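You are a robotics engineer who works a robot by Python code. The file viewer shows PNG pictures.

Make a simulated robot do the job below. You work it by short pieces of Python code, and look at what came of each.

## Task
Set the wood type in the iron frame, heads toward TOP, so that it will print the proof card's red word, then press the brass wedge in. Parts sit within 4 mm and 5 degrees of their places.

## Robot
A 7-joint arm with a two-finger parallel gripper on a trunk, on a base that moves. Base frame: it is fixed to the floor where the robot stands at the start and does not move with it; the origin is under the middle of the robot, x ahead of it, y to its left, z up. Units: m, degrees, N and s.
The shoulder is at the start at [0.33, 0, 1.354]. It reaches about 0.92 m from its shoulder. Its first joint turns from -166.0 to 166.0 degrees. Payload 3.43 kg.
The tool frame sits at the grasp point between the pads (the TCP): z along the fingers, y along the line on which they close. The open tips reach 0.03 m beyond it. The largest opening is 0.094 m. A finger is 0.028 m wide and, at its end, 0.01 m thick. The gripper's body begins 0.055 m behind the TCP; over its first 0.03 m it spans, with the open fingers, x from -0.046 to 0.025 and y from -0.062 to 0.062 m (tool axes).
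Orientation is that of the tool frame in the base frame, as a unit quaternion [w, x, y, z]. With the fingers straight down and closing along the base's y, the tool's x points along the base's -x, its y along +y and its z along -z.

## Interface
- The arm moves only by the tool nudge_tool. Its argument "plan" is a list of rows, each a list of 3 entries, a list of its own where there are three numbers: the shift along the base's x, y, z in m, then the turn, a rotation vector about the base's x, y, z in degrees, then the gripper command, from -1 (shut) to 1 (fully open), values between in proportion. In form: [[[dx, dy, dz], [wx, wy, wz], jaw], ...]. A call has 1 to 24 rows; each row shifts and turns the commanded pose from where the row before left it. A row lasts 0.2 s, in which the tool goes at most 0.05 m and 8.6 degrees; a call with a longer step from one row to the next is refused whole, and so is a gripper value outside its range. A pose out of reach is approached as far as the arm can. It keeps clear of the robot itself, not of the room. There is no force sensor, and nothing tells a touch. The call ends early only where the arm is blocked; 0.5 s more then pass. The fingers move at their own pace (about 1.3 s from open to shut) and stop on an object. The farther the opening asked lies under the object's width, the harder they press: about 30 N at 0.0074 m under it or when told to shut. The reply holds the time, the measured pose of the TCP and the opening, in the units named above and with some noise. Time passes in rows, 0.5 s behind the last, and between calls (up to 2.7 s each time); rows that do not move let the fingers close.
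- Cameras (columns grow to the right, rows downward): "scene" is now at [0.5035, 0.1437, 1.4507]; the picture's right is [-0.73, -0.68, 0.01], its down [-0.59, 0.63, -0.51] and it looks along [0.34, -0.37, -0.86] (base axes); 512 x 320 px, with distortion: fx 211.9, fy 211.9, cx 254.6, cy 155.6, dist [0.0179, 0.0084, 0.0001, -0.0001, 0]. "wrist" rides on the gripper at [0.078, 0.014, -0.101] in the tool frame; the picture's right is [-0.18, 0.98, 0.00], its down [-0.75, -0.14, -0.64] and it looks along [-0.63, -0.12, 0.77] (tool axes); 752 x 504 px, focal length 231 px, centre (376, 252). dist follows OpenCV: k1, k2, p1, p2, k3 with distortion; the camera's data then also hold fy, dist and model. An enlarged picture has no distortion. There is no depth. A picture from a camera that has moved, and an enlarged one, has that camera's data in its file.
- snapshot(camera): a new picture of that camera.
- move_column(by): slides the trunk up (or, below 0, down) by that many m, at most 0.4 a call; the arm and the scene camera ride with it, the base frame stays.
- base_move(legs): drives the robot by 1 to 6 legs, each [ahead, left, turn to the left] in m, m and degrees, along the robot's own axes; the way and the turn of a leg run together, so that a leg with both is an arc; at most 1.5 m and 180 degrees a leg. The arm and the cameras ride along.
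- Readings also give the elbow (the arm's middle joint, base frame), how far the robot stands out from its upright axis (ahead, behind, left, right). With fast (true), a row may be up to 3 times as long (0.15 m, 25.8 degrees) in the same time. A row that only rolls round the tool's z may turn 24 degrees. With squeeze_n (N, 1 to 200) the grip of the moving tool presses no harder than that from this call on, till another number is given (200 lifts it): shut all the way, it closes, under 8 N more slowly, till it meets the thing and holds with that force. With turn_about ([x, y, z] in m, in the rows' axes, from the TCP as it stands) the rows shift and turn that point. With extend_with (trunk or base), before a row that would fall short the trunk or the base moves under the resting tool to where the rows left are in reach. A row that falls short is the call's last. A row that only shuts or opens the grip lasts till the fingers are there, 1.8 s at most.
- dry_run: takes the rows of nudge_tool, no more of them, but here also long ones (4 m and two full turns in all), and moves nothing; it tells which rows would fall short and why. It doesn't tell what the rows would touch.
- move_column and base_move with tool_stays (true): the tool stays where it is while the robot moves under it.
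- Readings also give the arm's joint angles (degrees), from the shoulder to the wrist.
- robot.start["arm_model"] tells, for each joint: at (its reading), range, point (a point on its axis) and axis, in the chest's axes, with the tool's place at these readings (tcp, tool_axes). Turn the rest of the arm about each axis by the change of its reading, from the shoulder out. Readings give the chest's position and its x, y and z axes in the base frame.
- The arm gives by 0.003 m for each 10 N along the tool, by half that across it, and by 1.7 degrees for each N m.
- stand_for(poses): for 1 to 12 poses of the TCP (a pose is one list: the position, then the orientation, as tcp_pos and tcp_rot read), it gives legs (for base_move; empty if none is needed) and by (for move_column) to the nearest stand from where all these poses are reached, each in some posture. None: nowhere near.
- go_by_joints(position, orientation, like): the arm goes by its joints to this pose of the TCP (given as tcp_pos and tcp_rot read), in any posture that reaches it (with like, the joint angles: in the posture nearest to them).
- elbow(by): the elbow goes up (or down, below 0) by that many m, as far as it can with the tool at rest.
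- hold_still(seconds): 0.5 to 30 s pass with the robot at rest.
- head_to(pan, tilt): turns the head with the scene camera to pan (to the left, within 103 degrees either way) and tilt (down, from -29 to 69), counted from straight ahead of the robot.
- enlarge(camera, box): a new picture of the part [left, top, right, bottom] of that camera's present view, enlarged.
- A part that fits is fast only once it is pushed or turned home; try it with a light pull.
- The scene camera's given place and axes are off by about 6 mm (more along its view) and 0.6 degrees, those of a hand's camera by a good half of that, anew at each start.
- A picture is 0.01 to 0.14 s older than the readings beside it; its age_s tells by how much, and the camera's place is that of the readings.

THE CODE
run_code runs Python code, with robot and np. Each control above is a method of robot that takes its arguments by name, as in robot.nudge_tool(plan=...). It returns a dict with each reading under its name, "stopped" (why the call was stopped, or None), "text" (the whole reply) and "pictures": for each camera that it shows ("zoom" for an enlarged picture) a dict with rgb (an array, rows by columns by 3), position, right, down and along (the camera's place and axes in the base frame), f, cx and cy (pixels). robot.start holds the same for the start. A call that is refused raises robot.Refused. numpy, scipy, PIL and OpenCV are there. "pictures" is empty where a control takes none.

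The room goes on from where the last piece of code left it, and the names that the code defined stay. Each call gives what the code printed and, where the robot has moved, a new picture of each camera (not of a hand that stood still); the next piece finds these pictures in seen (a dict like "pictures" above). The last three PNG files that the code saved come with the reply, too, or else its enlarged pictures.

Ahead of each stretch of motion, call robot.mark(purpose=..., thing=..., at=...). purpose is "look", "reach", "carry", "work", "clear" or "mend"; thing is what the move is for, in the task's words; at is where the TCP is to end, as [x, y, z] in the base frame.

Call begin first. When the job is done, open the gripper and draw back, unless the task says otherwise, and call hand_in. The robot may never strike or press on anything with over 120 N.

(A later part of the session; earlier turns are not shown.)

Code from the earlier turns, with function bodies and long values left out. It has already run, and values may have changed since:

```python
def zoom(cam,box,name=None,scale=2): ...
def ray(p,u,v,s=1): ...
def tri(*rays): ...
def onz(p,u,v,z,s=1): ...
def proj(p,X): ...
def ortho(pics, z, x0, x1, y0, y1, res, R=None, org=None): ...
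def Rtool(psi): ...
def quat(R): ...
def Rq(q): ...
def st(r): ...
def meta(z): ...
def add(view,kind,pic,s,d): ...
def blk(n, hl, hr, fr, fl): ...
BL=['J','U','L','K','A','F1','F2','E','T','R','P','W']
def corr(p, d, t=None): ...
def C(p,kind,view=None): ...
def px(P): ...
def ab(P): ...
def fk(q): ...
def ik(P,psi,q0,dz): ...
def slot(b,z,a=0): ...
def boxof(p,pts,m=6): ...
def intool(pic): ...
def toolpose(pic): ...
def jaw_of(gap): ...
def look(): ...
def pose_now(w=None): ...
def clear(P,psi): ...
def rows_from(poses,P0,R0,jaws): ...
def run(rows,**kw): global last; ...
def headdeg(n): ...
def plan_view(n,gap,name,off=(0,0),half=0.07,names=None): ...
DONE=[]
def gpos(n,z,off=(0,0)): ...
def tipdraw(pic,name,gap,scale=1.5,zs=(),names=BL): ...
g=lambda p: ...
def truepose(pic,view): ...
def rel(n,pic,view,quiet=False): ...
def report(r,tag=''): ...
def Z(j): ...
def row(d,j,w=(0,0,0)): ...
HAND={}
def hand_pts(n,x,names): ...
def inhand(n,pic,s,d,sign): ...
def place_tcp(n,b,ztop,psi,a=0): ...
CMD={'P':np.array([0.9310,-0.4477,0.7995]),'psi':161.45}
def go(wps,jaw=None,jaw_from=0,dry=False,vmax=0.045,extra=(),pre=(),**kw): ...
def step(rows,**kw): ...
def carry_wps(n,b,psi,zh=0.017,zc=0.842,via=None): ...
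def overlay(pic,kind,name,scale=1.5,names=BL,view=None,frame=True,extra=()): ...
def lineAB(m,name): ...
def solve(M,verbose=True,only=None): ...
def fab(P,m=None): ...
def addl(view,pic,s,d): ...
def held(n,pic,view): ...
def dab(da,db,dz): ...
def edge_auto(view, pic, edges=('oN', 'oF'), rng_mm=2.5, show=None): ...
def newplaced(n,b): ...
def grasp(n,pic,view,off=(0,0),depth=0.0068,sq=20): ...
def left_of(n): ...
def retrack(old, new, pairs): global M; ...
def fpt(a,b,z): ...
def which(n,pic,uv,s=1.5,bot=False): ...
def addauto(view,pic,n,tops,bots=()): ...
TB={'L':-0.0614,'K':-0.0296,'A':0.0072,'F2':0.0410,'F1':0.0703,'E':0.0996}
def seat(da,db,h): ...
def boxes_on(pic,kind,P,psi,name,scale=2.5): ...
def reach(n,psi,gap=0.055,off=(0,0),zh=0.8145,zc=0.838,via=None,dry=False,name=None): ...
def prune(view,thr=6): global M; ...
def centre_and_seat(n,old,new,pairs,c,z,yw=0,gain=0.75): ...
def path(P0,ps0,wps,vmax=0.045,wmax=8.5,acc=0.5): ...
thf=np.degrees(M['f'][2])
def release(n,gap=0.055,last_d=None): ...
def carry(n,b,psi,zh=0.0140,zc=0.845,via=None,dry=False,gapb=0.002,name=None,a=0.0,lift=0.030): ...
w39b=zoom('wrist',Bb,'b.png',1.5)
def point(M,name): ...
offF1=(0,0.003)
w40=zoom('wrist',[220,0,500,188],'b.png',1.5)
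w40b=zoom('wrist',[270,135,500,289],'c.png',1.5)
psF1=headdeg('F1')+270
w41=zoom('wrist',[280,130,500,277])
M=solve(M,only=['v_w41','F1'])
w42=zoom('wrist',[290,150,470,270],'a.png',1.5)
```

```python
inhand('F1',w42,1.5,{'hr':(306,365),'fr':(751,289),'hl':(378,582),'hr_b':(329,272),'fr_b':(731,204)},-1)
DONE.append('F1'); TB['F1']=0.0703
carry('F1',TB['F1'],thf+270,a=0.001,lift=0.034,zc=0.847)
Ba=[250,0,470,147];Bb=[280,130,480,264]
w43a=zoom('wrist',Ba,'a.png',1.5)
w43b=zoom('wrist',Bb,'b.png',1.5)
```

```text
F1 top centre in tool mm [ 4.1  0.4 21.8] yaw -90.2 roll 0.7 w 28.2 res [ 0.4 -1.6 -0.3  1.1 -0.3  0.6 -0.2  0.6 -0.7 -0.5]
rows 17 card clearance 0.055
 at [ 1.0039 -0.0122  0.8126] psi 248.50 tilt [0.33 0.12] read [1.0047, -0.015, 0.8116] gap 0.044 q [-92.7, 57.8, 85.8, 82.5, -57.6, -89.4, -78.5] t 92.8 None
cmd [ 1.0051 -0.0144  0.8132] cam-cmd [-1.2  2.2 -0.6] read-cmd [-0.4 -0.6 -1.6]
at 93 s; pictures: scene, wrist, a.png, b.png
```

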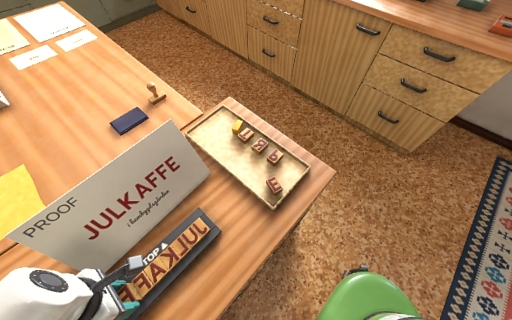

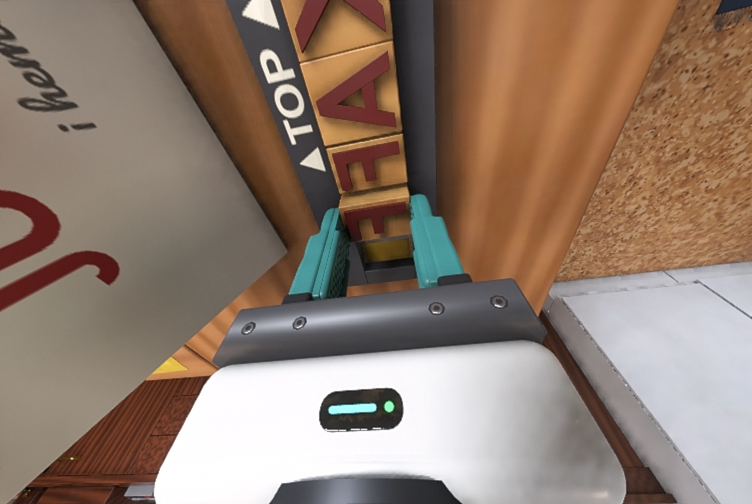

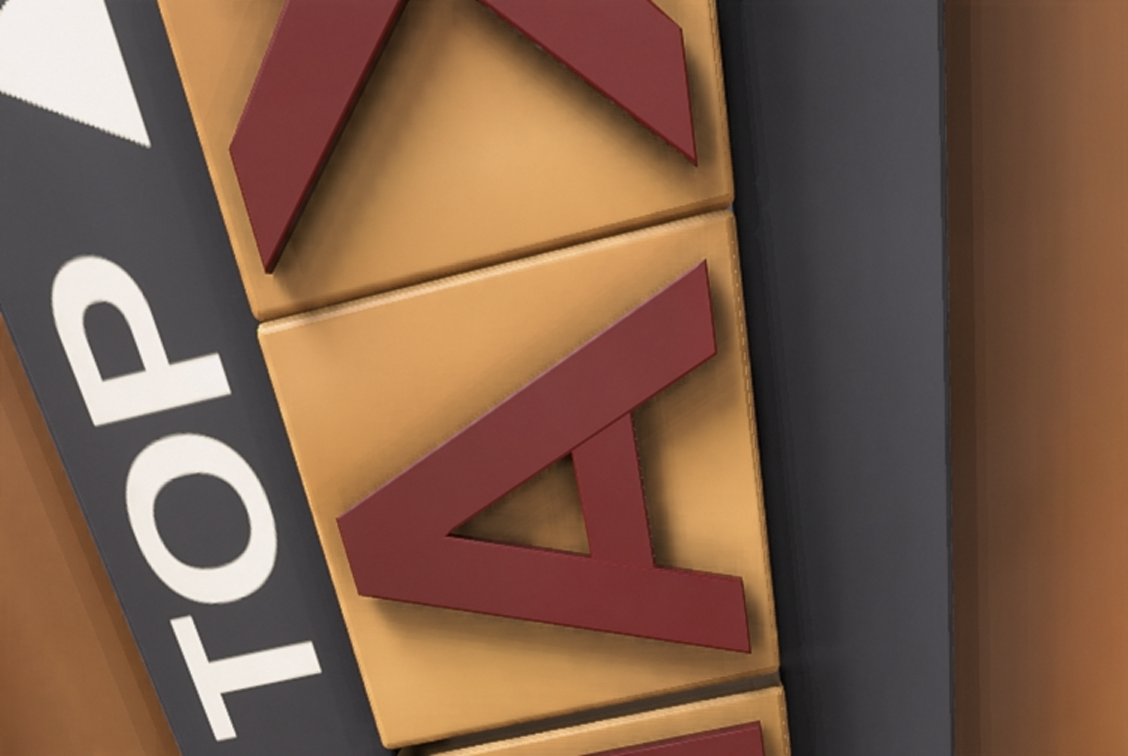

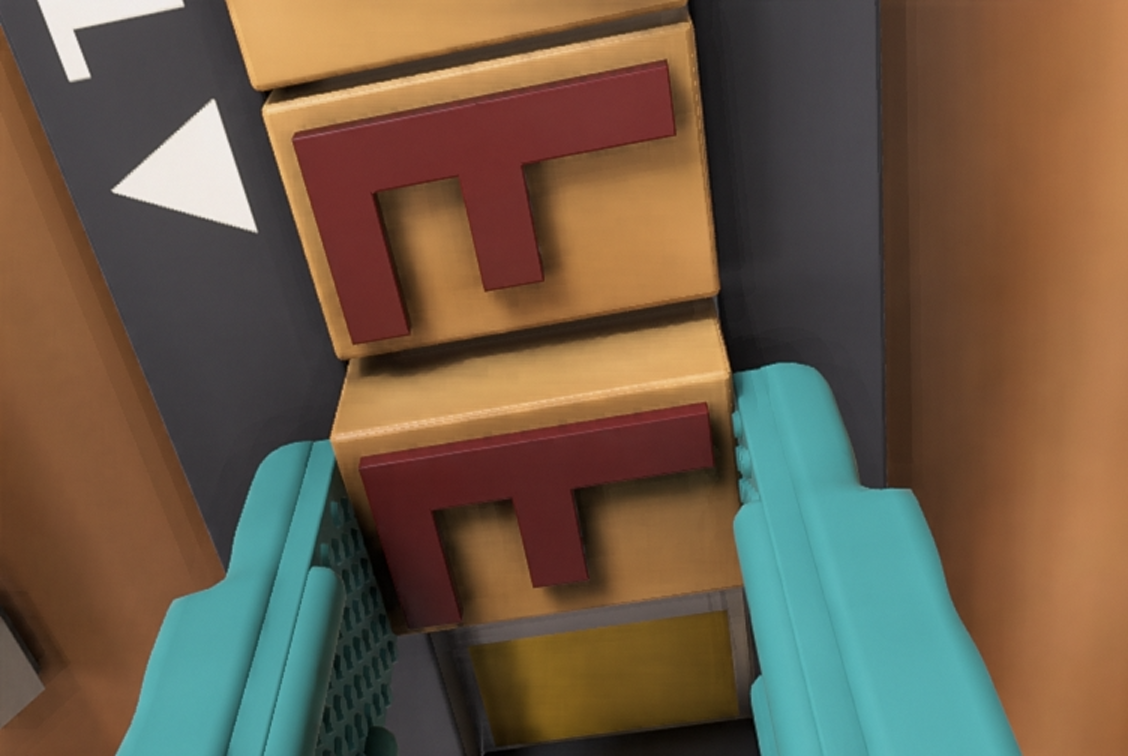

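```python
add('w43','w',w43a,1.5,{'T3.Rl':(151,149),'Kp.hl':(254,319),'Kp.fl':(734,197),**blk('Ap',(384,749),(257,329),(736,212),(779,667))})
addl('w43',w43a,1.5,{'oF':[(0,317),(180,756)],'oN':[(945,0),(954,750)]})
add('w43','w',w43b,1.5,{'T3.Lr':(215,98),'T3.La':(111,191),'T3.Ll':(258,234),**blk('F2p',(338,360),(262,107),(693,21),(719,292)),'P4.FR':(470,645),'P4.NR':(728,611)})
addl('w43',w43b,1.5,{'oF':[(0,22),(215,555)],'oN':[(881,0),(886,480)]})
M=solve(M,only=['v_w43','F2p','Ap','Kp'])
inhand('F1',w43b,1.5,{'hr':(331,439),'fr':(732,371),'hl':(397,634),'hr_b':(349,363),'fr_b':(717,298)},-1)
c,z,yw=held('F1',w43b,'w43')
```

```text
rms 0.84 bad []
v_w43 [-0.2 -1.9 -0.8  0.3  1.4 -0.3]; F2p [ 0.9903 -0.0469] ab [-0.5 40.7] head -21.2 w 28.4
Ap [ 0.9779 -0.0791] ab [-0.3  6.2] head -21.1 w 37.1
Kp [ 0.9644 -0.1131] ab [ -0.5 -30.4] head -21.4 w 34.4

F1 top centre in tool mm [ 4.4  0.4 21.3] yaw -90.3 roll -0.4 w 27.9 res [ 0.4 -0.1 -0.1  1.1 -1.9  3.1  3.5 -3.1 -3.2 -1. ]
hl_b [21.7 86.1] above wall 2.6 above floor 13.6
hr_b [21.7 58.2] above wall 2.3 above floor 13.3
fr_b [-22.4  58.2] above wall 2.2 above floor 13.1
fl_b [-22.5  86. ] above wall 2.5 above floor 13.4
bottom centre [-0.4  72.13] yaw err 0.13 true-cmd [-1.5  0.4 -1.4] tips above wall 13.5
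at 93 s; pictures: none, as the robot has not moved
```

```python
HAND['F1'][2]=0.0218; HAND['F1'][0]=0.0042; HAND['F1'][4]=0.005
c,z,yw=held('F1',w43b,'w43')
def centre_and_seat(n,old,new,pairs,c,z,yw=0,gain=0.75,short=0):
    hw=z-M['f'][3]
    step([row(dab(-c[0]*gain,TB[n]+0.0004-c[1],-max(0,hw-0.0014)),-1,(0,0,-yw if abs(yw)>0.3 else 0))])
    pr=retrack(old,new,pairs); prune(new)
    c2,z2,y2=held(n,pr[-1][0],new)
    if abs(c2[0])<0.0013 and -0.0007<c2[1]-TB[n]<0.0025 and z2>M['f'][3]:
        seat(-c2[0]*0.85,TB[n]-c2[1]-0.0003,z2-M['zfl'][0]-short); return True
    return False
print(centre_and_seat('F1','w43','w44',[(w43a,Ba),(w43b,Bb)],c,z,0,short=0.0002))
w45=zoom('wrist',[255,110,495,271],'a.png',1.5)
```

```text
hl_b [21.7 86. ] above wall 1.9 above floor 12.9
hr_b [21.7 58.2] above wall 2.0 above floor 12.9
fr_b [-22.4  58.1] above wall 1.8 above floor 12.7
fl_b [-22.5  85.9] above wall 1.8 above floor 12.7
bottom centre [-0.39 72.06] yaw err 0.13 true-cmd [-1.5  0.4 -1.4] tips above wall 13.5
 at [ 1.0039 -0.0143  0.812 ] psi 248.57 tilt [0.23 0.12] read [1.0037, -0.016, 0.8117] gap 0.044 q [-92.7, 57.7, 85.8, 82.6, -57.5, -89.4, -78.7] t 93.3 None
cmd [ 1.0049 -0.0158  0.8127] cam-cmd [-1.   1.5 -0.7] read-cmd [-1.2 -0.2 -1. ]
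rms 5.45 bad [('w44', 'Ap.hl', array([34.4, 57.5]))]
v_w44 [-0.5 -1.1 -0.6 -0.3  1.1 -0.3]; 
rms 1.07 bad []
v_w44 [-0.5 -1.2 -0.6  0.1  1.4 -0.6]; 
hl_b [21.8 84.6] above wall 1.4 above floor 12.3
hr_b [21.9 56.7] above wall 1.5 above floor 12.4
fr_b [-22.2  56.6] above wall 1.4 above floor 12.3
fl_b [-22.3  84.5] above wall 1.3 above floor 12.3
bottom centre [-0.2  70.59] yaw err 0.18 true-cmd [-1.5  0.3 -1.4] tips above wall 13.1
 at [ 1.0041 -0.0155  0.799 ] psi 248.57 tilt [0.2  0.07] read [1.0043, -0.0174, 0.7994] gap 0.044 q [-92.4, 56.8, 86.1, 81.4, -56.6, -88.4, -78.1] t 94.5 None
cmd [ 1.0048 -0.0164  0.8006] cam-cmd [-0.7  0.9 -1.6] read-cmd [-0.5 -1.  -1.2]
True
at 95 s; pictures: scene, wrist, a.png
```

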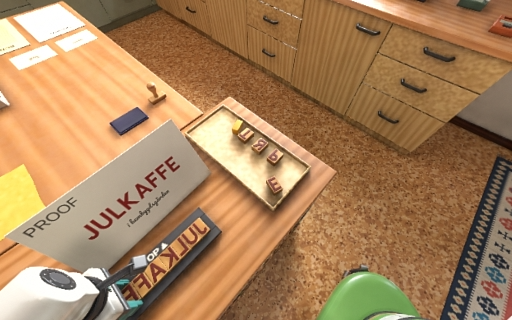

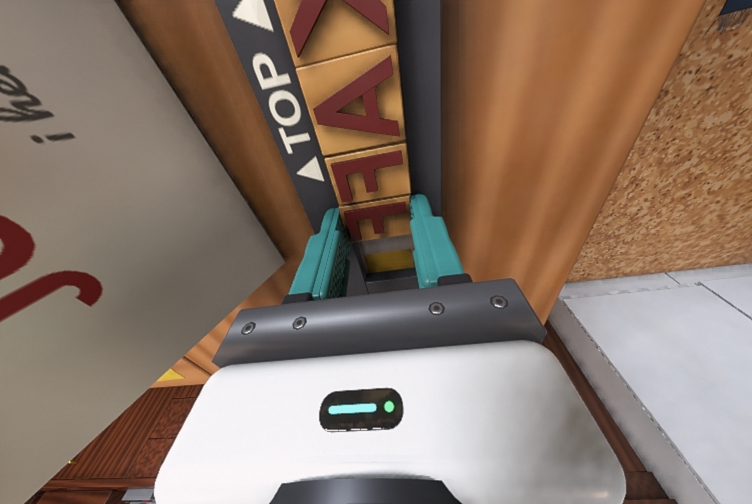

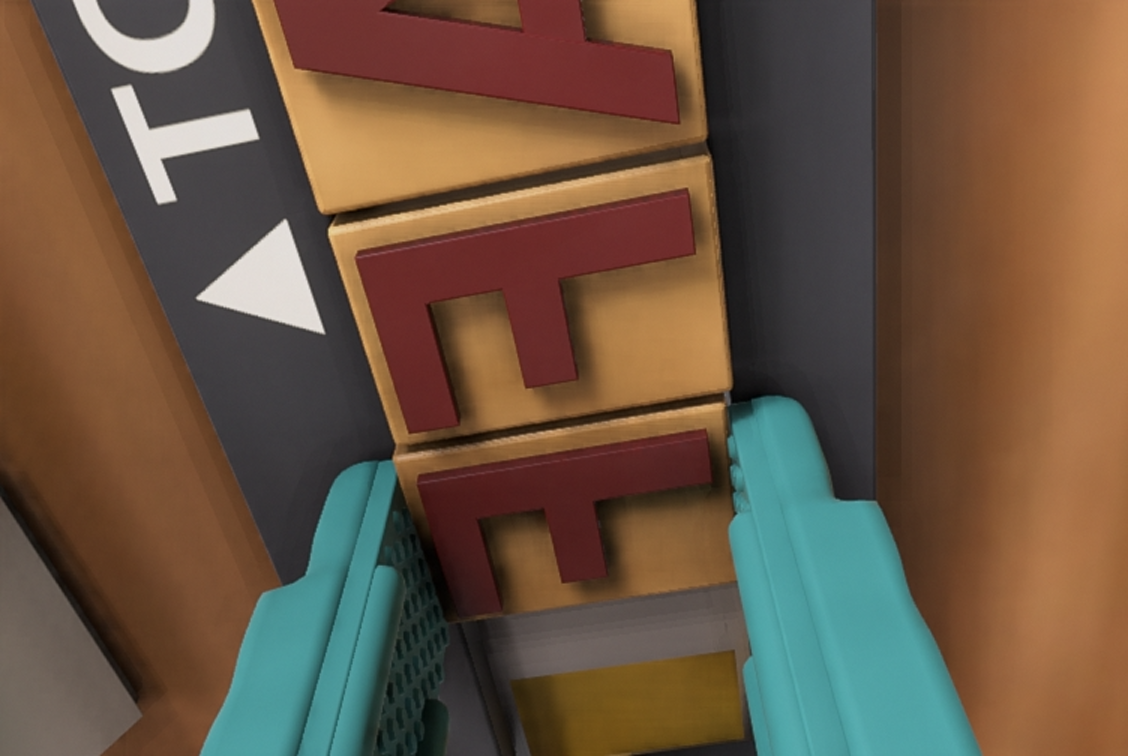

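```python
add('w45','w',w45,1.5,{'T3.Lr':(286,219),'T3.La':(195,298),'T3.Ll':(325,335),'Ap.hl':(323,214),'Ap.fl':(708,137),**blk('F2p',(396,445),(328,230),(710,154),(732,388)),'P4.FR':(513,681),'P4.NR':(734,650)})
addl('w45',w45,1.5,{'oF':[(35,0),(282,585)],'oN':[(877,0),(876,495)]})
M=solve(M,only=['v_w45']); c,z,yw=held('F1',w45,'w45')
assert abs(c[1]-TB['F1'])<0.0012 and z-M['zfl'][0]<0.0014
CMD['P']=truepose(w45,'w45')[0]; newplaced('F1',c[1])
release('F1')
w46=zoom('wrist',[255,100,505,267],'b.png',1.5)
psE=headdeg('E')+90; offE=(0,0.003)
reach('E',psE,off=offE,dry=True)
```

```text
rms 0.77 bad []
v_w45 [-0.5 -0.4  0.7  0.6  0.6 -0.8]; 
hl_b [22.3 84.3] above wall -10.2 above floor 0.7
hr_b [22.4 56.5] above wall -10.1 above floor 0.8
fr_b [-21.8  56.4] above wall -10.2 above floor 0.7
fl_b [-21.9  84.2] above wall -10.3 above floor 0.6
bottom centre [ 0.25 70.34] yaw err 0.17 true-cmd [-1.2  0.6 -0.9] tips above wall 1.4
 at [ 1.0037 -0.0158  0.8212] psi 248.55 tilt [0.13 0.18] read [1.0041, -0.0163, 0.8211] gap 0.055 q [-92.7, 58.7, 85.8, 83.6, -58.4, -90.1, -79.5] t 95.9 None
cmd [ 1.0036 -0.0158  0.8217] cam-cmd [ 0.1  0.1 -0.5] read-cmd [ 0.5 -0.5 -0.6]
rows 12 card clearance 0.056
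[[  0.994  -0.033   0.824 247.821]
 [  0.973  -0.069   0.829 246.158]
 [  0.953  -0.104   0.833 244.471]
 [  0.933  -0.14    0.836 242.76 ]
 [  0.912  -0.175   0.838 241.027]
 [  0.892  -0.211   0.838 239.248]
 [  0.872  -0.247   0.838 237.182]
 [  0.851  -0.282   0.837 234.997]
 [  0.831  -0.318   0.836 232.943]
 [  0.81   -0.353   0.833 231.38 ]
 [  0.797  -0.377   0.827 231.037]
 [  0.793  -0.383   0.814 231.037]]
every row is in reach
at 96 s; pictures: scene, wrist, b.png
```

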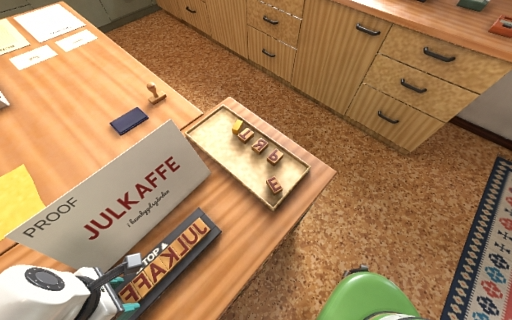

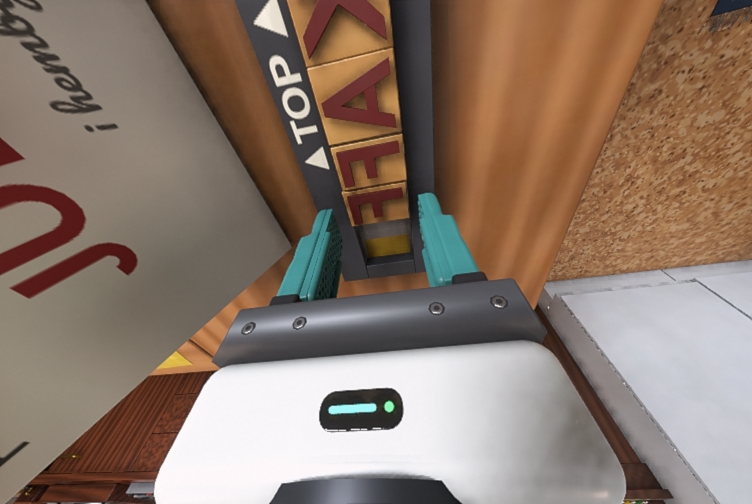

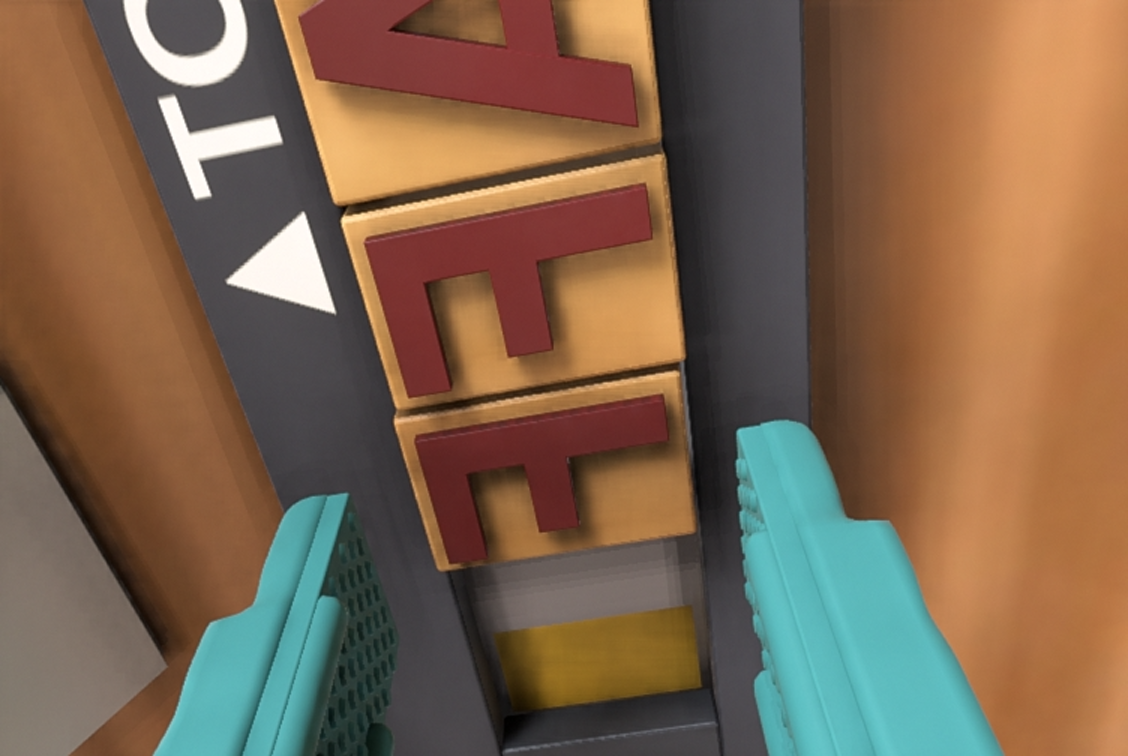

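```python
add('w46','w',w46,1.5,{'T3.Lr':(305,211),'T3.La':(225,282),'T3.Ll':(336,315),'Ap.hl':(335,206),'Ap.fl':(662,139),**blk('F2p',(396,409),(341,220),(664,154),(686,358)),**blk('F1p',(438,572),(394,418),(680,370),(696,532)),'P4.FR':(496,633),'P4.NR':(692,606)})
addl('w46',w46,1.5,{'oF':[(94,0),(284,510)],'oN':[(803,0),(810,420)]})
M=solve(M,only=['v_w46','F1p'])
reach('E',psE,off=offE)
w47=zoom('wrist',[280,130,500,277]); overlay(w47,'w','a.png',names=[n for n in BL if n not in DONE+['J0']])
```

```text
rms 1.07 bad [('w46', 'ln.oF.0', array([-9. ,  2.3]))]
v_w46 [-0.6 -0.5  0.4 -0.4  0.4 -0.3]; F1p [ 1.0021 -0.0194] ab [ 0.5 70.6] head -21.5 w 28.8

rows 12 card clearance 0.056
 at [ 0.7949 -0.3828  0.8142] psi 231.25 tilt [-0.09  0.09] read [0.7934, -0.3854, 0.8146] gap 0.055 q [-63.5, 49.1, 104.3, 121.6, -48.3, -100.6, -131.9] t 98.7 None
cmd [ 0.7934 -0.3832  0.8145] cam-cmd [ 1.5  0.4 -0.3] read-cmd [ 0.  -2.2  0.1]
at 99 s; pictures: scene, wrist, a.png
```

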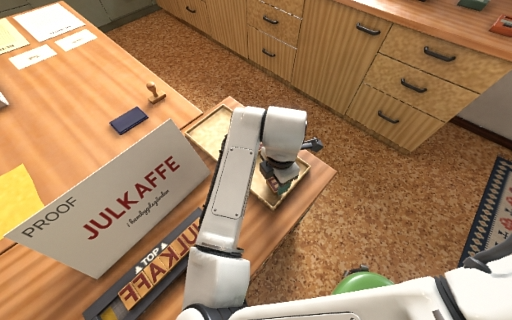

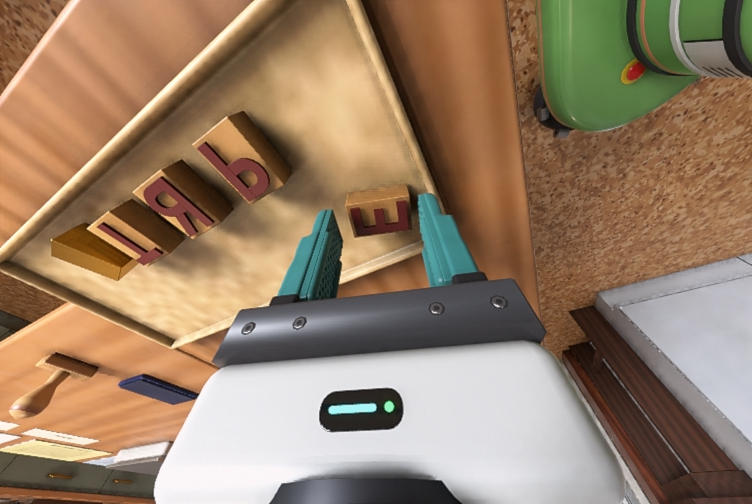

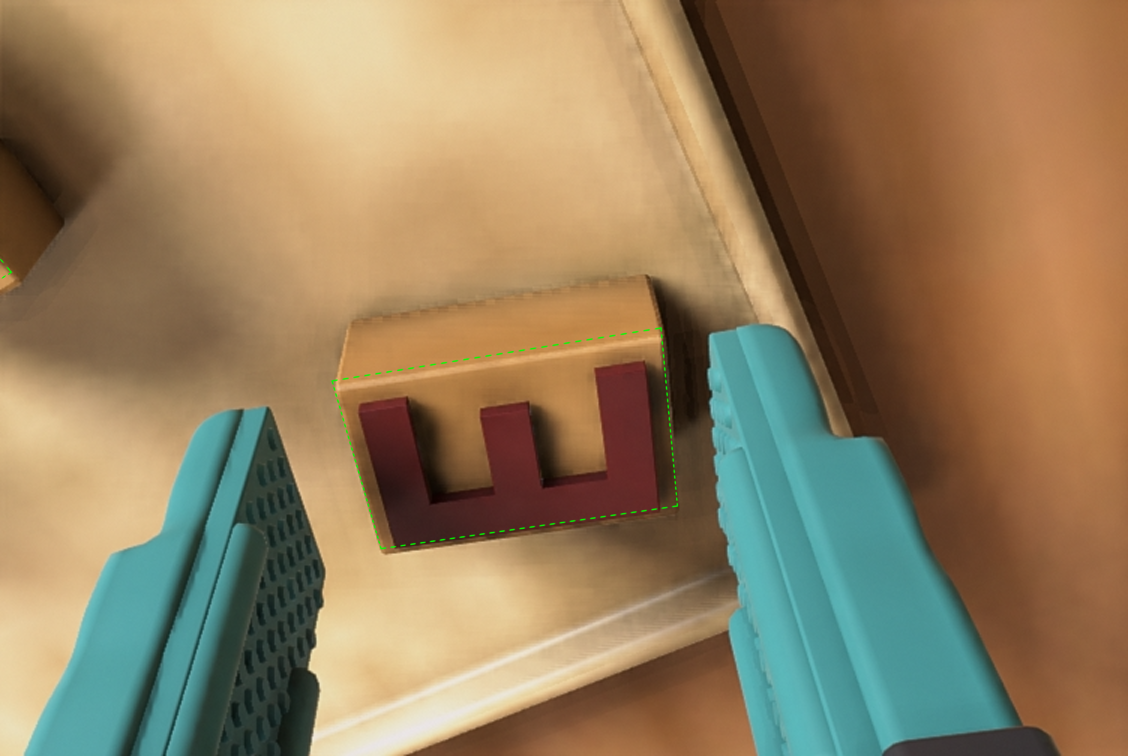

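```python
addauto('w47',w47,'E',[(335,388),(663,333),(678,509),(383,554)],[(349,322),(649,275)])
addauto('w47',w47,'P',[(19,283)],[(66,220)])
M=solve(M,only=['v_w47','E']); rel('E',w47,'w47')
grasp('E',w47,'w47',off=offE,depth=0.0063)
w48=zoom('wrist',[290,150,470,270],'a.png',1.5)
```

```text
['E.fl', 'E.hl', 'E.hr', 'E.fr', 'E.fl_b', 'E.hl_b']
['P.hl', 'P.hl_b']
rms 1.30 bad [('s0', 'E.hr', array([ 7. , -3.2])), ('w0', 'E.hr', array([3.5, 6.5]))]
v_w47 [-0.6 -1.1  0.5 -0.9  0.2 -0.6]; E [ 0.7953 -0.3809] ab [ -60.5 -341.4] head 141.0 w 28.1

E top centre in tool mm [-3.   1.  37.2] head angle in tool 90.2
true-cmd [ 0.9 -0.8  0.1] d [ -0.9   0.7 -13.5]
 at [ 0.7935 -0.3823  0.8003] psi 231.13 tilt [0.14 0.12] read [0.7933, -0.3839, 0.8005] gap 0.0442 q [-64.4, 48.6, 106.2, 120.5, -46.7, -99.0, -131.1] t 100.6 None
cmd [ 0.7934 -0.3833  0.8011] cam-cmd [ 0.1  0.9 -0.8] read-cmd [-0.1 -0.6 -0.6]
at 101 s; pictures: scene, wrist, a.png
```

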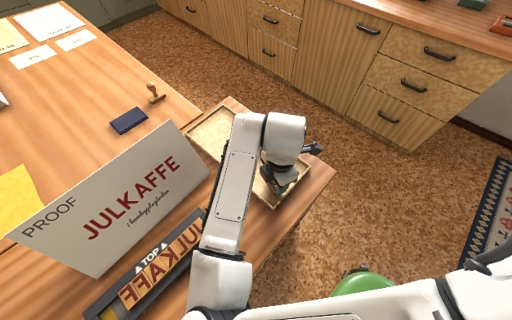

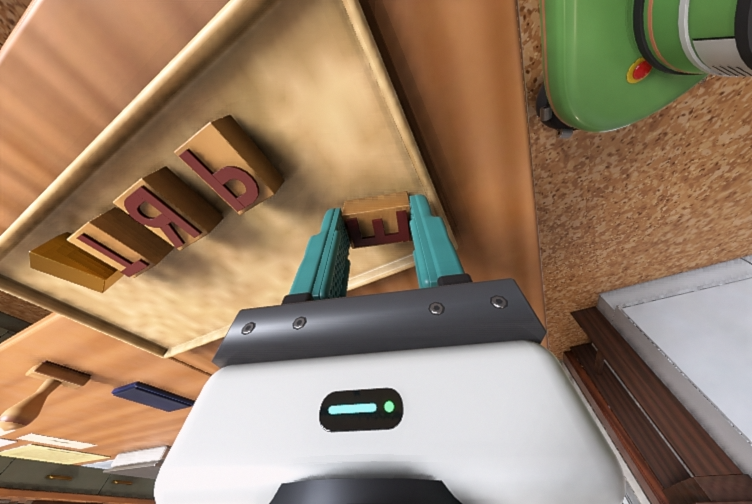

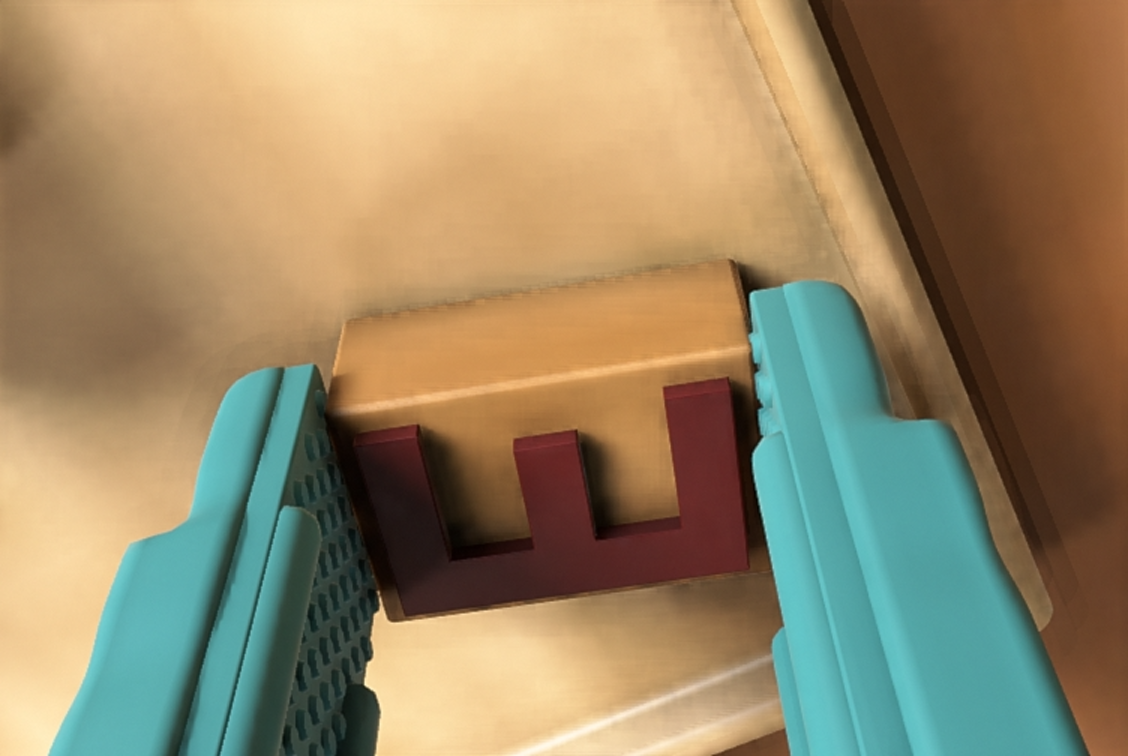

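```python
inhand('E',w48,1.5,{'fl':(326,417),'hl':(751,346),'fr':(388,623),'fl_b':(346,320),'hl_b':(735,258)},1)
DONE.append('E'); TB['E']=0.0998
carry('E',TB['E'],thf+90,a=0.0,lift=0.030,zc=0.847)
Ba=[250,30,480,184];Bb=[280,170,480,304]
w49a=zoom('wrist',Ba,'a.png',1.5)
w49b=zoom('wrist',Bb,'b.png',1.5)
```

```text
E top centre in tool mm [-2.7  0.2 23.1] yaw 90.1 roll 0.6 w 28.2 res [-1.7 -2.5  2.2  1.2  2.5 -1.2 -1.6  2.2 -1.8  0.4]
rows 26 card clearance 0.056
 at [1.0119 0.011  0.8135] psi 68.98 tilt [-0.28 -0.24] read [1.0124, 0.011, 0.8127] gap 0.0442 q [-87.2, 79.9, 112.7, 75.8, -85.3, -65.9, 98.2] t 106.6 None
cmd [1.0139 0.0123 0.8145] cam-cmd [-1.9 -1.4 -1. ] read-cmd [-1.5 -1.3 -1.8]
at 107 s; pictures: scene, wrist, a.png, b.png
```

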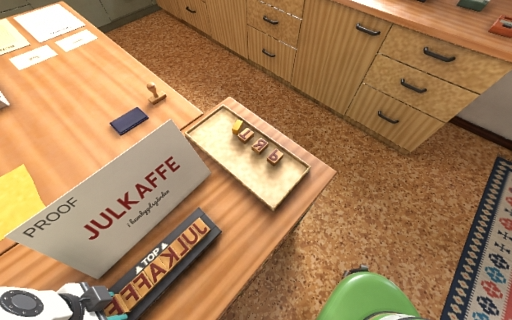

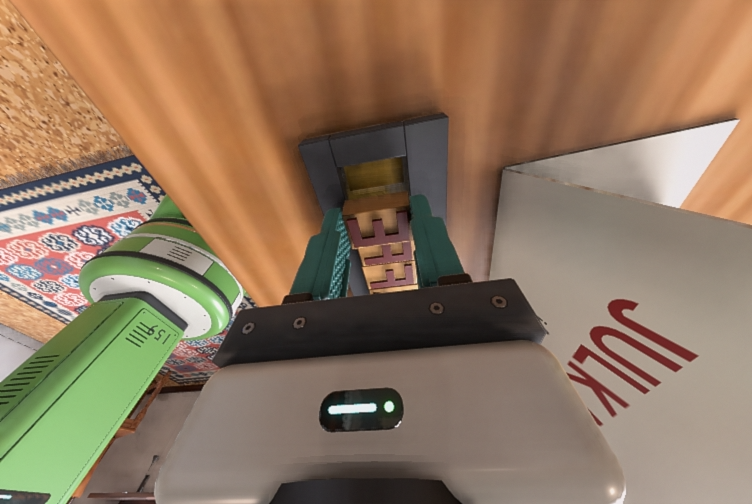

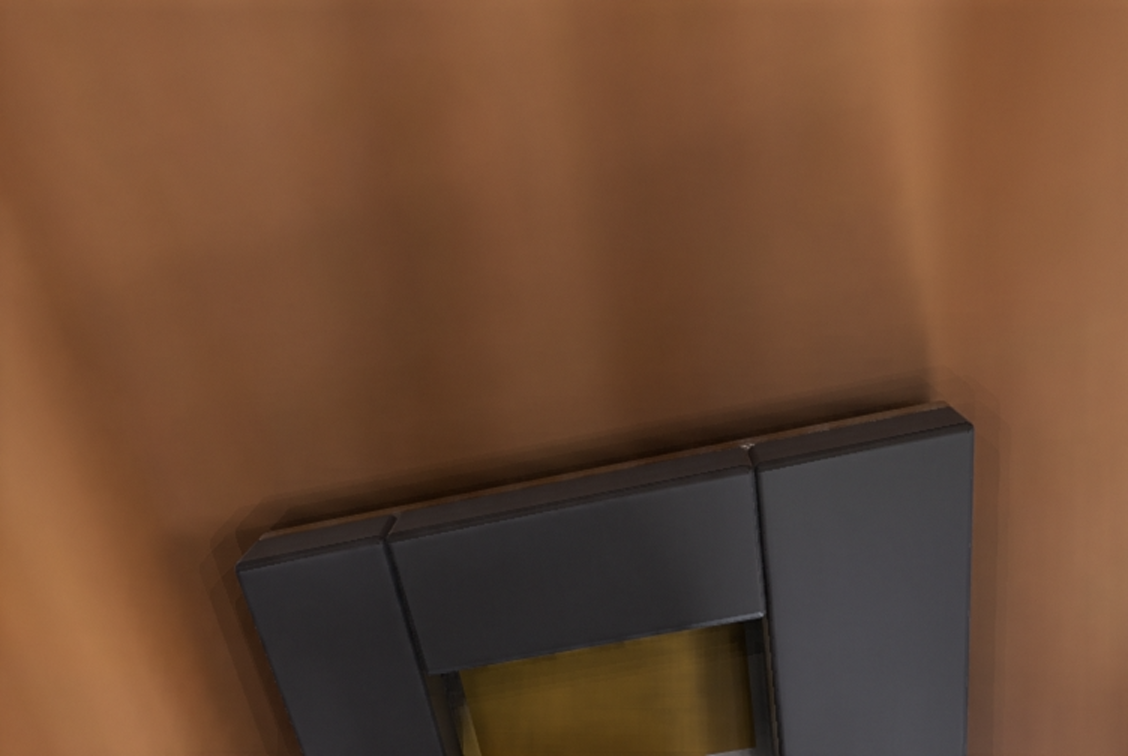

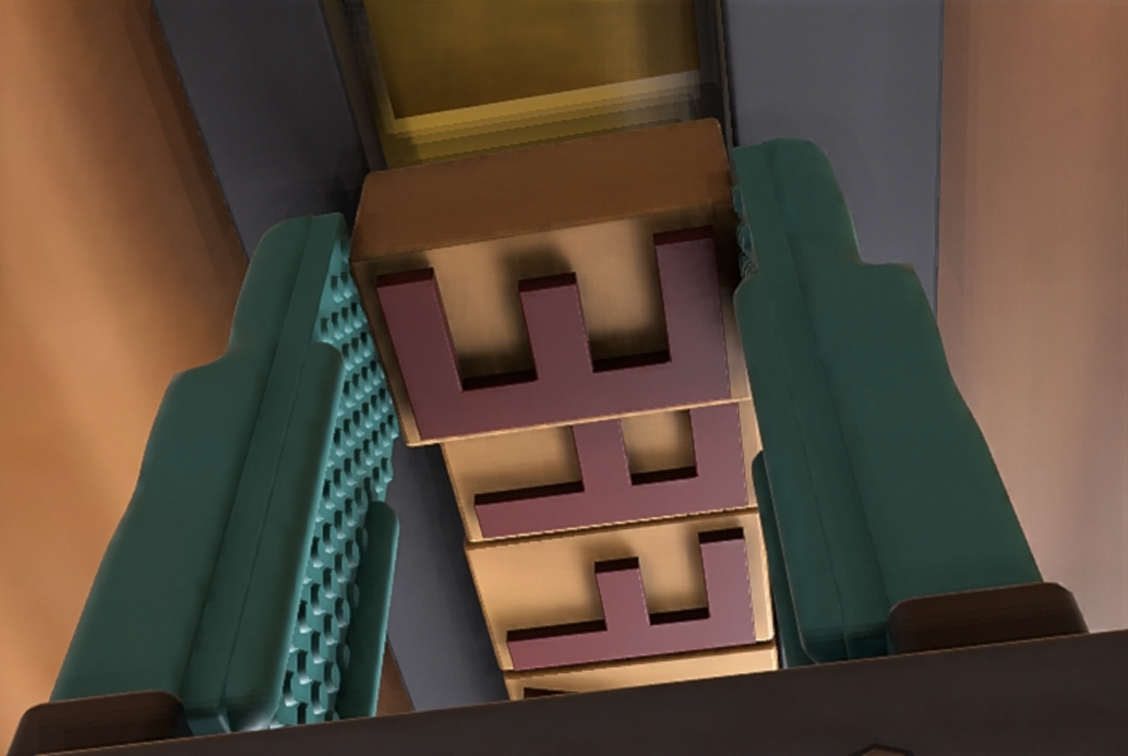

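```python
add('w49','w',w49a,1.5,{'f.oNL':(237,569),'f.sNL':(387,541),'f.sFL':(754,466),'f.oFL':(974,427)})
addl('w49',w49a,1.5,{'oN':[(304,756)],'oF':[(968,750)]})
addl('w49',w49b,1.5,{'oN':[(158,0),(248,255)],'oF':[(944,0),(937,300)],'iN':[(322,0),(369,165)],'iF':[(721,0),(733,140)]})
add('w49','w',w49b,1.5,{'F1p.fr':(470,541),'F2p.fr':(501,671),'F2p.hr':(774,638)})
M=solve(M,only=['v_w49'])
inhand('E',w49b,1.5,{'fl':(350,263),'hl':(733,200),'fr':(407,447),'fl_b':(368,174),'hl_b':(717,117)},1)
HAND['E'][4]=0.007
c,z,yw=held('E',w49b,'w49'); print(left_of('F1'))
```

```text
rms 0.83 bad []
v_w49 [ 0.2 -0.2 -0.   1.1 -0.7 -0.5]; 
E top centre in tool mm [-3.   0.2 23.2] yaw 90.0 roll 1.3 w 28.2 res [-1.3 -2.   1.4  0.2  1.8 -1.3 -1.7  2.  -0.7  1.2]
hl_b [ 20.9 113.8] above wall 2.0 above floor 12.9
hr_b [21.1 85.6] above wall 1.9 above floor 12.9
fr_b [-23.1  85.3] above wall 2.1 above floor 13.0
fl_b [-23.3 113.5] above wall 2.1 above floor 13.1
bottom centre [-1.11 99.54] yaw err 0.32 true-cmd [-1.6 -1.5 -1.1] tips above wall 15.1
0.08502150330228436
at 107 s; pictures: none, as the robot has not moved
```

```python
TB['E']=0.1001
print(centre_and_seat('E','w49','w50',[(w49a,Ba),(w49b,Bb)],c,z,yw,gain=0.7))
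w51=zoom('wrist',[260,100,520,274],'a.png',1.5)
```

```text
at [1.0137 0.0128 0.8124] psi 68.37 tilt [-0.2  -0.22] read [1.0154, 0.0121, 0.8116] gap 0.0442 q [-87.1, 79.8, 112.6, 75.4, -85.4, -65.9, 99.1] t 107.1 None
cmd [1.0149 0.013  0.8138] cam-cmd [-1.3 -0.1 -1.4] read-cmd [ 0.5 -0.9 -2.2]
rms 0.83 bad []
v_w50 [-0.7 -0.6  0.6  0.6  0.3  0.4]; 
hl_b [ 21.2 115.1] above wall 1.7 above floor 12.6
hr_b [21.1 86.9] above wall 1.6 above floor 12.5
fr_b [-23.   87.1] above wall 1.7 above floor 12.6
fl_b [-22.9 115.3] above wall 1.8 above floor 12.7
bottom centre [ -0.9  101.08] yaw err -0.24 true-cmd [-2.  -0.7 -0.9] tips above wall 14.7
 at [1.0133 0.0116 0.8003] psi 68.43 tilt [-0.23 -0.24] read [1.0141, 0.0107, 0.8002] gap 0.0442 q [-86.7, 78.5, 112.9, 74.1, -84.7, -65.2, 99.3] t 108.5 None
cmd [1.0152 0.0115 0.8012] cam-cmd [-1.9  0.2 -1. ] read-cmd [-1.1 -0.8 -1. ]
True
at 108 s; pictures: scene, wrist, a.png
```

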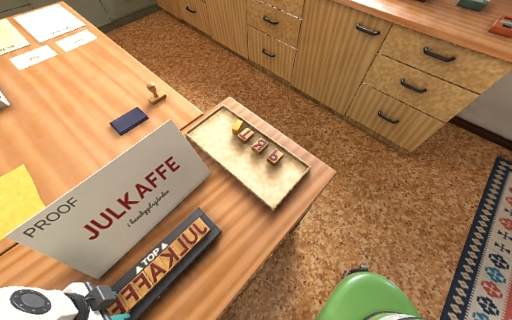

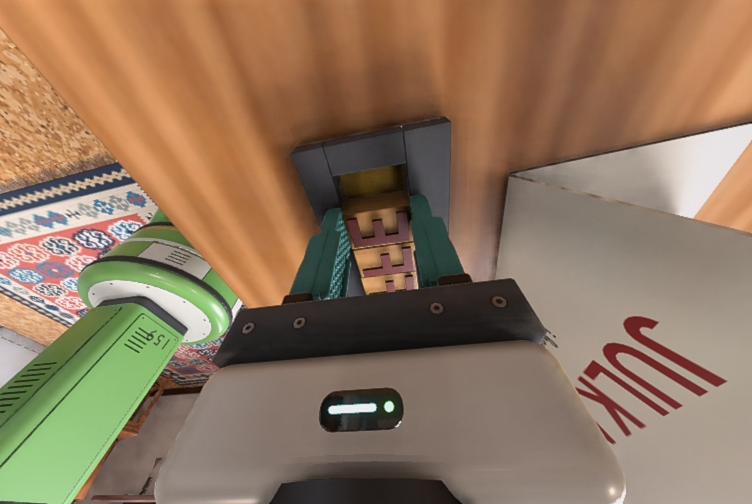

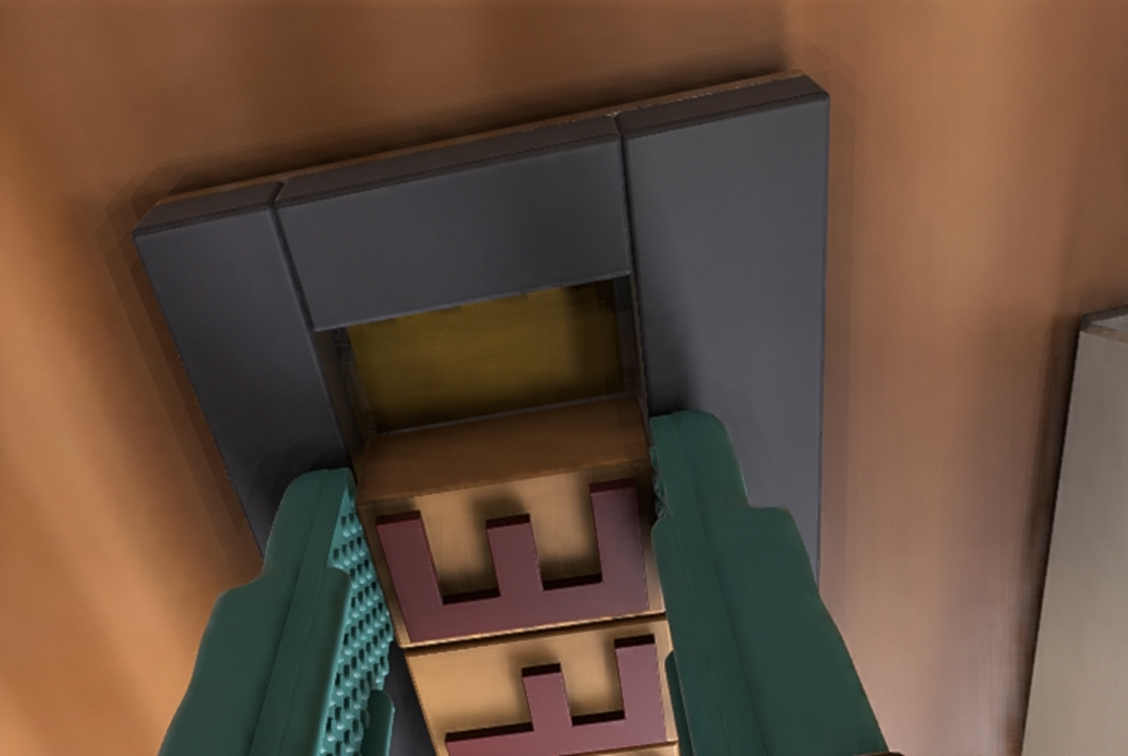

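```python
add('w51','w',w51,1.5,{'f.oNL':(133,236),'f.sNL':(272,206),'f.sFL':(622,137),'f.oFL':(830,96),'F1p.fl':(405,654),'F1p.hl':(666,618)})
addl('w51',w51,1.5,{'oN':[(264,555)],'oF':[(820,570)]})
M=solve(M,only=['v_w51']); c,z,yw=held('E',w51,'w51')
assert abs(c[1]-TB['E'])<0.0012 and z-M['zfl'][0]<0.0014
CMD['P']=truepose(w51,'w51')[0]; newplaced('E',c[1])
release('E',gap=0.055)
w52=zoom('wrist',[260,90,520,264],'a.png',1.5)
psW=headdeg('W')+90; offW=(0,0.004)
plan_view('W',0.055,'b.png',offW,names=['W','T'])
viaW=[(fpt(0,-130,0.842),52),(fpt(55,-340,0.848),20)]
reach('W',psW,off=offW,zh=0.8215,via=viaW,dry=True,name='brass wedge')
```

```text
rms 1.12 bad []
v_w51 [ 0.1 -0.8  0.1  0.3  0.2  0.4]; 
hl_b [ 22.1 113.9] above wall -11.0 above floor -0.0
hr_b [22.  85.7] above wall -11.0 above floor -0.1
fr_b [-22.2  85.8] above wall -10.9 above floor 0.0
fl_b [-22.1 114.1] above wall -10.8 above floor 0.1
bottom centre [-0.05 99.89] yaw err -0.17 true-cmd [-1.8 -0.6 -0.9] tips above wall 2.1
 at [1.0136 0.0115 0.8239] psi 68.43 tilt [-0.1  -0.27] read [1.0161, 0.0113, 0.8228] gap 0.0552 q [-87.2, 81.2, 112.7, 76.6, -86.4, -66.1, 98.4] t 109.9 None
cmd [1.0133 0.0109 0.8224] cam-cmd [0.3 0.6 1.5] read-cmd [2.8 0.4 0.4]
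rows 15 card clearance 0.044
[[ 1.003 -0.009  0.825 67.568]
 [ 0.983 -0.048  0.829 65.445]
 [ 0.965 -0.089  0.834 62.597]
 [ 0.949 -0.131  0.837 59.138]
 [ 0.936 -0.173  0.84  55.19 ]
 [ 0.927 -0.217  0.842 50.857]
 [ 0.919 -0.261  0.844 45.544]
 [ 0.913 -0.305  0.846 39.278]
 [ 0.907 -0.35   0.847 32.301]
 [ 0.904 -0.395  0.848 24.78 ]
 [ 0.907 -0.438  0.848 16.711]
 [ 0.929 -0.473  0.846  8.26 ]
 [ 0.959 -0.505  0.842  0.888]
 [ 0.978 -0.528  0.835 -1.22 ]
 [ 0.983 -0.535  0.822 -1.22 ]]
every row is in reach
at 110 s; pictures: scene, wrist, a.png, b.png
```

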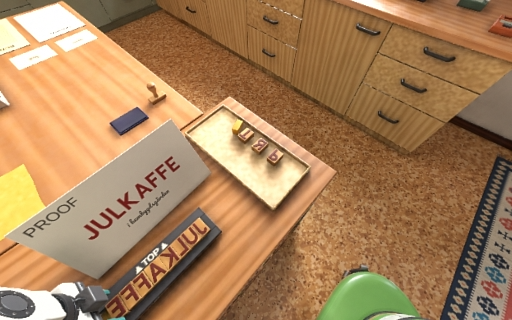

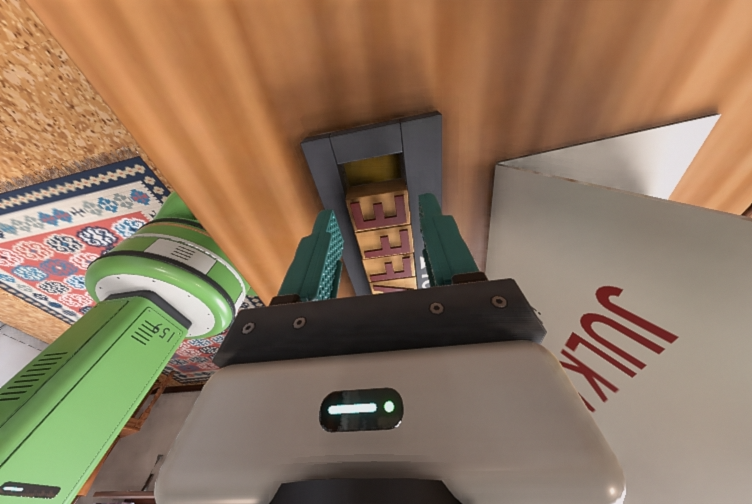

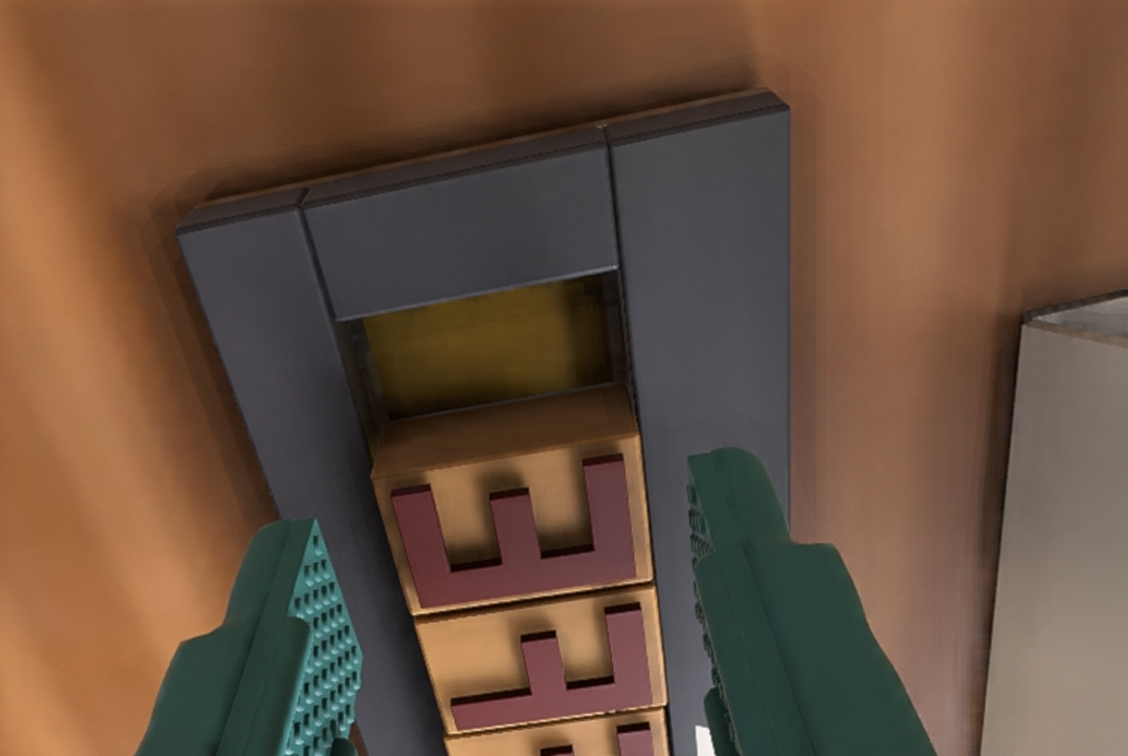

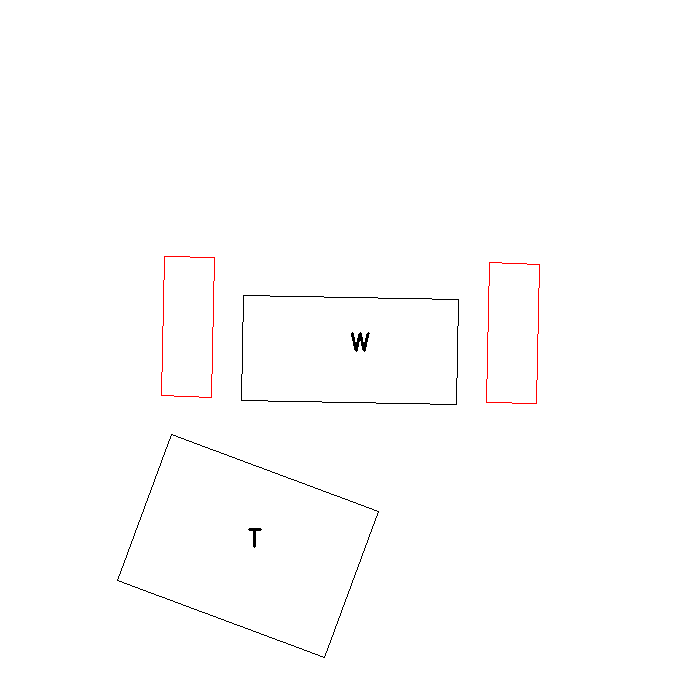

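```python
add('w52','w',w52,1.5,{'f.oNL':(177,233),'f.sNL':(301,207),'f.sFL':(609,145),'f.oFL':(790,108),**blk('Ep',(639,431),(653,579),(412,615),(371,479)),'F1p.fl':(415,621),'F1p.hl':(655,585)})
addl('w52',w52,1.5,{'oN':[(281,520)],'oF':[(790,520)]})
M=solve(M,only=['v_w52','Ep']); print('E left face',left_of('E'))
p=C(w52,'w','w52'); print([fab(onz(p,*uv,M['f'][3]-0.0003,1.5)) for uv in [(336,322),(616,269)]])
reach('W',psW,off=offW,zh=0.8215,via=viaW,name='brass wedge')
w53=zoom('wrist',[280,130,500,277]); overlay(w53,'w','a.png',names=['W','T','R'])
s53=zoom('scene',[85,205,235,320],'b.png',2.5)
```

```text
rms 0.66 bad []
v_w52 [-0.3 -0.3 -0.9  0.7 -0.1  0.6]; Ep [1.0126 0.0081] ab [  0.2 100.1] head -21.2 w 28.3

E left face 0.11428432539098547
[array([-22.6537, 137.081 ]), array([ 22.0865, 137.1183])]
rows 15 card clearance 0.044
 at [ 0.9843 -0.5342  0.8198] psi -1.09 tilt [-0.09  0.29] read [0.9861, -0.5345, 0.8188] gap 0.0552 q [-24.0, 73.9, 101.9, 69.4, -78.4, -73.8, 111.1] t 113.3 None
cmd [ 0.9832 -0.5346  0.8215] cam-cmd [ 1.1  0.4 -1.7] read-cmd [ 2.9  0.1 -2.7]
at 113 s; pictures: scene, wrist, a.png, b.png
```

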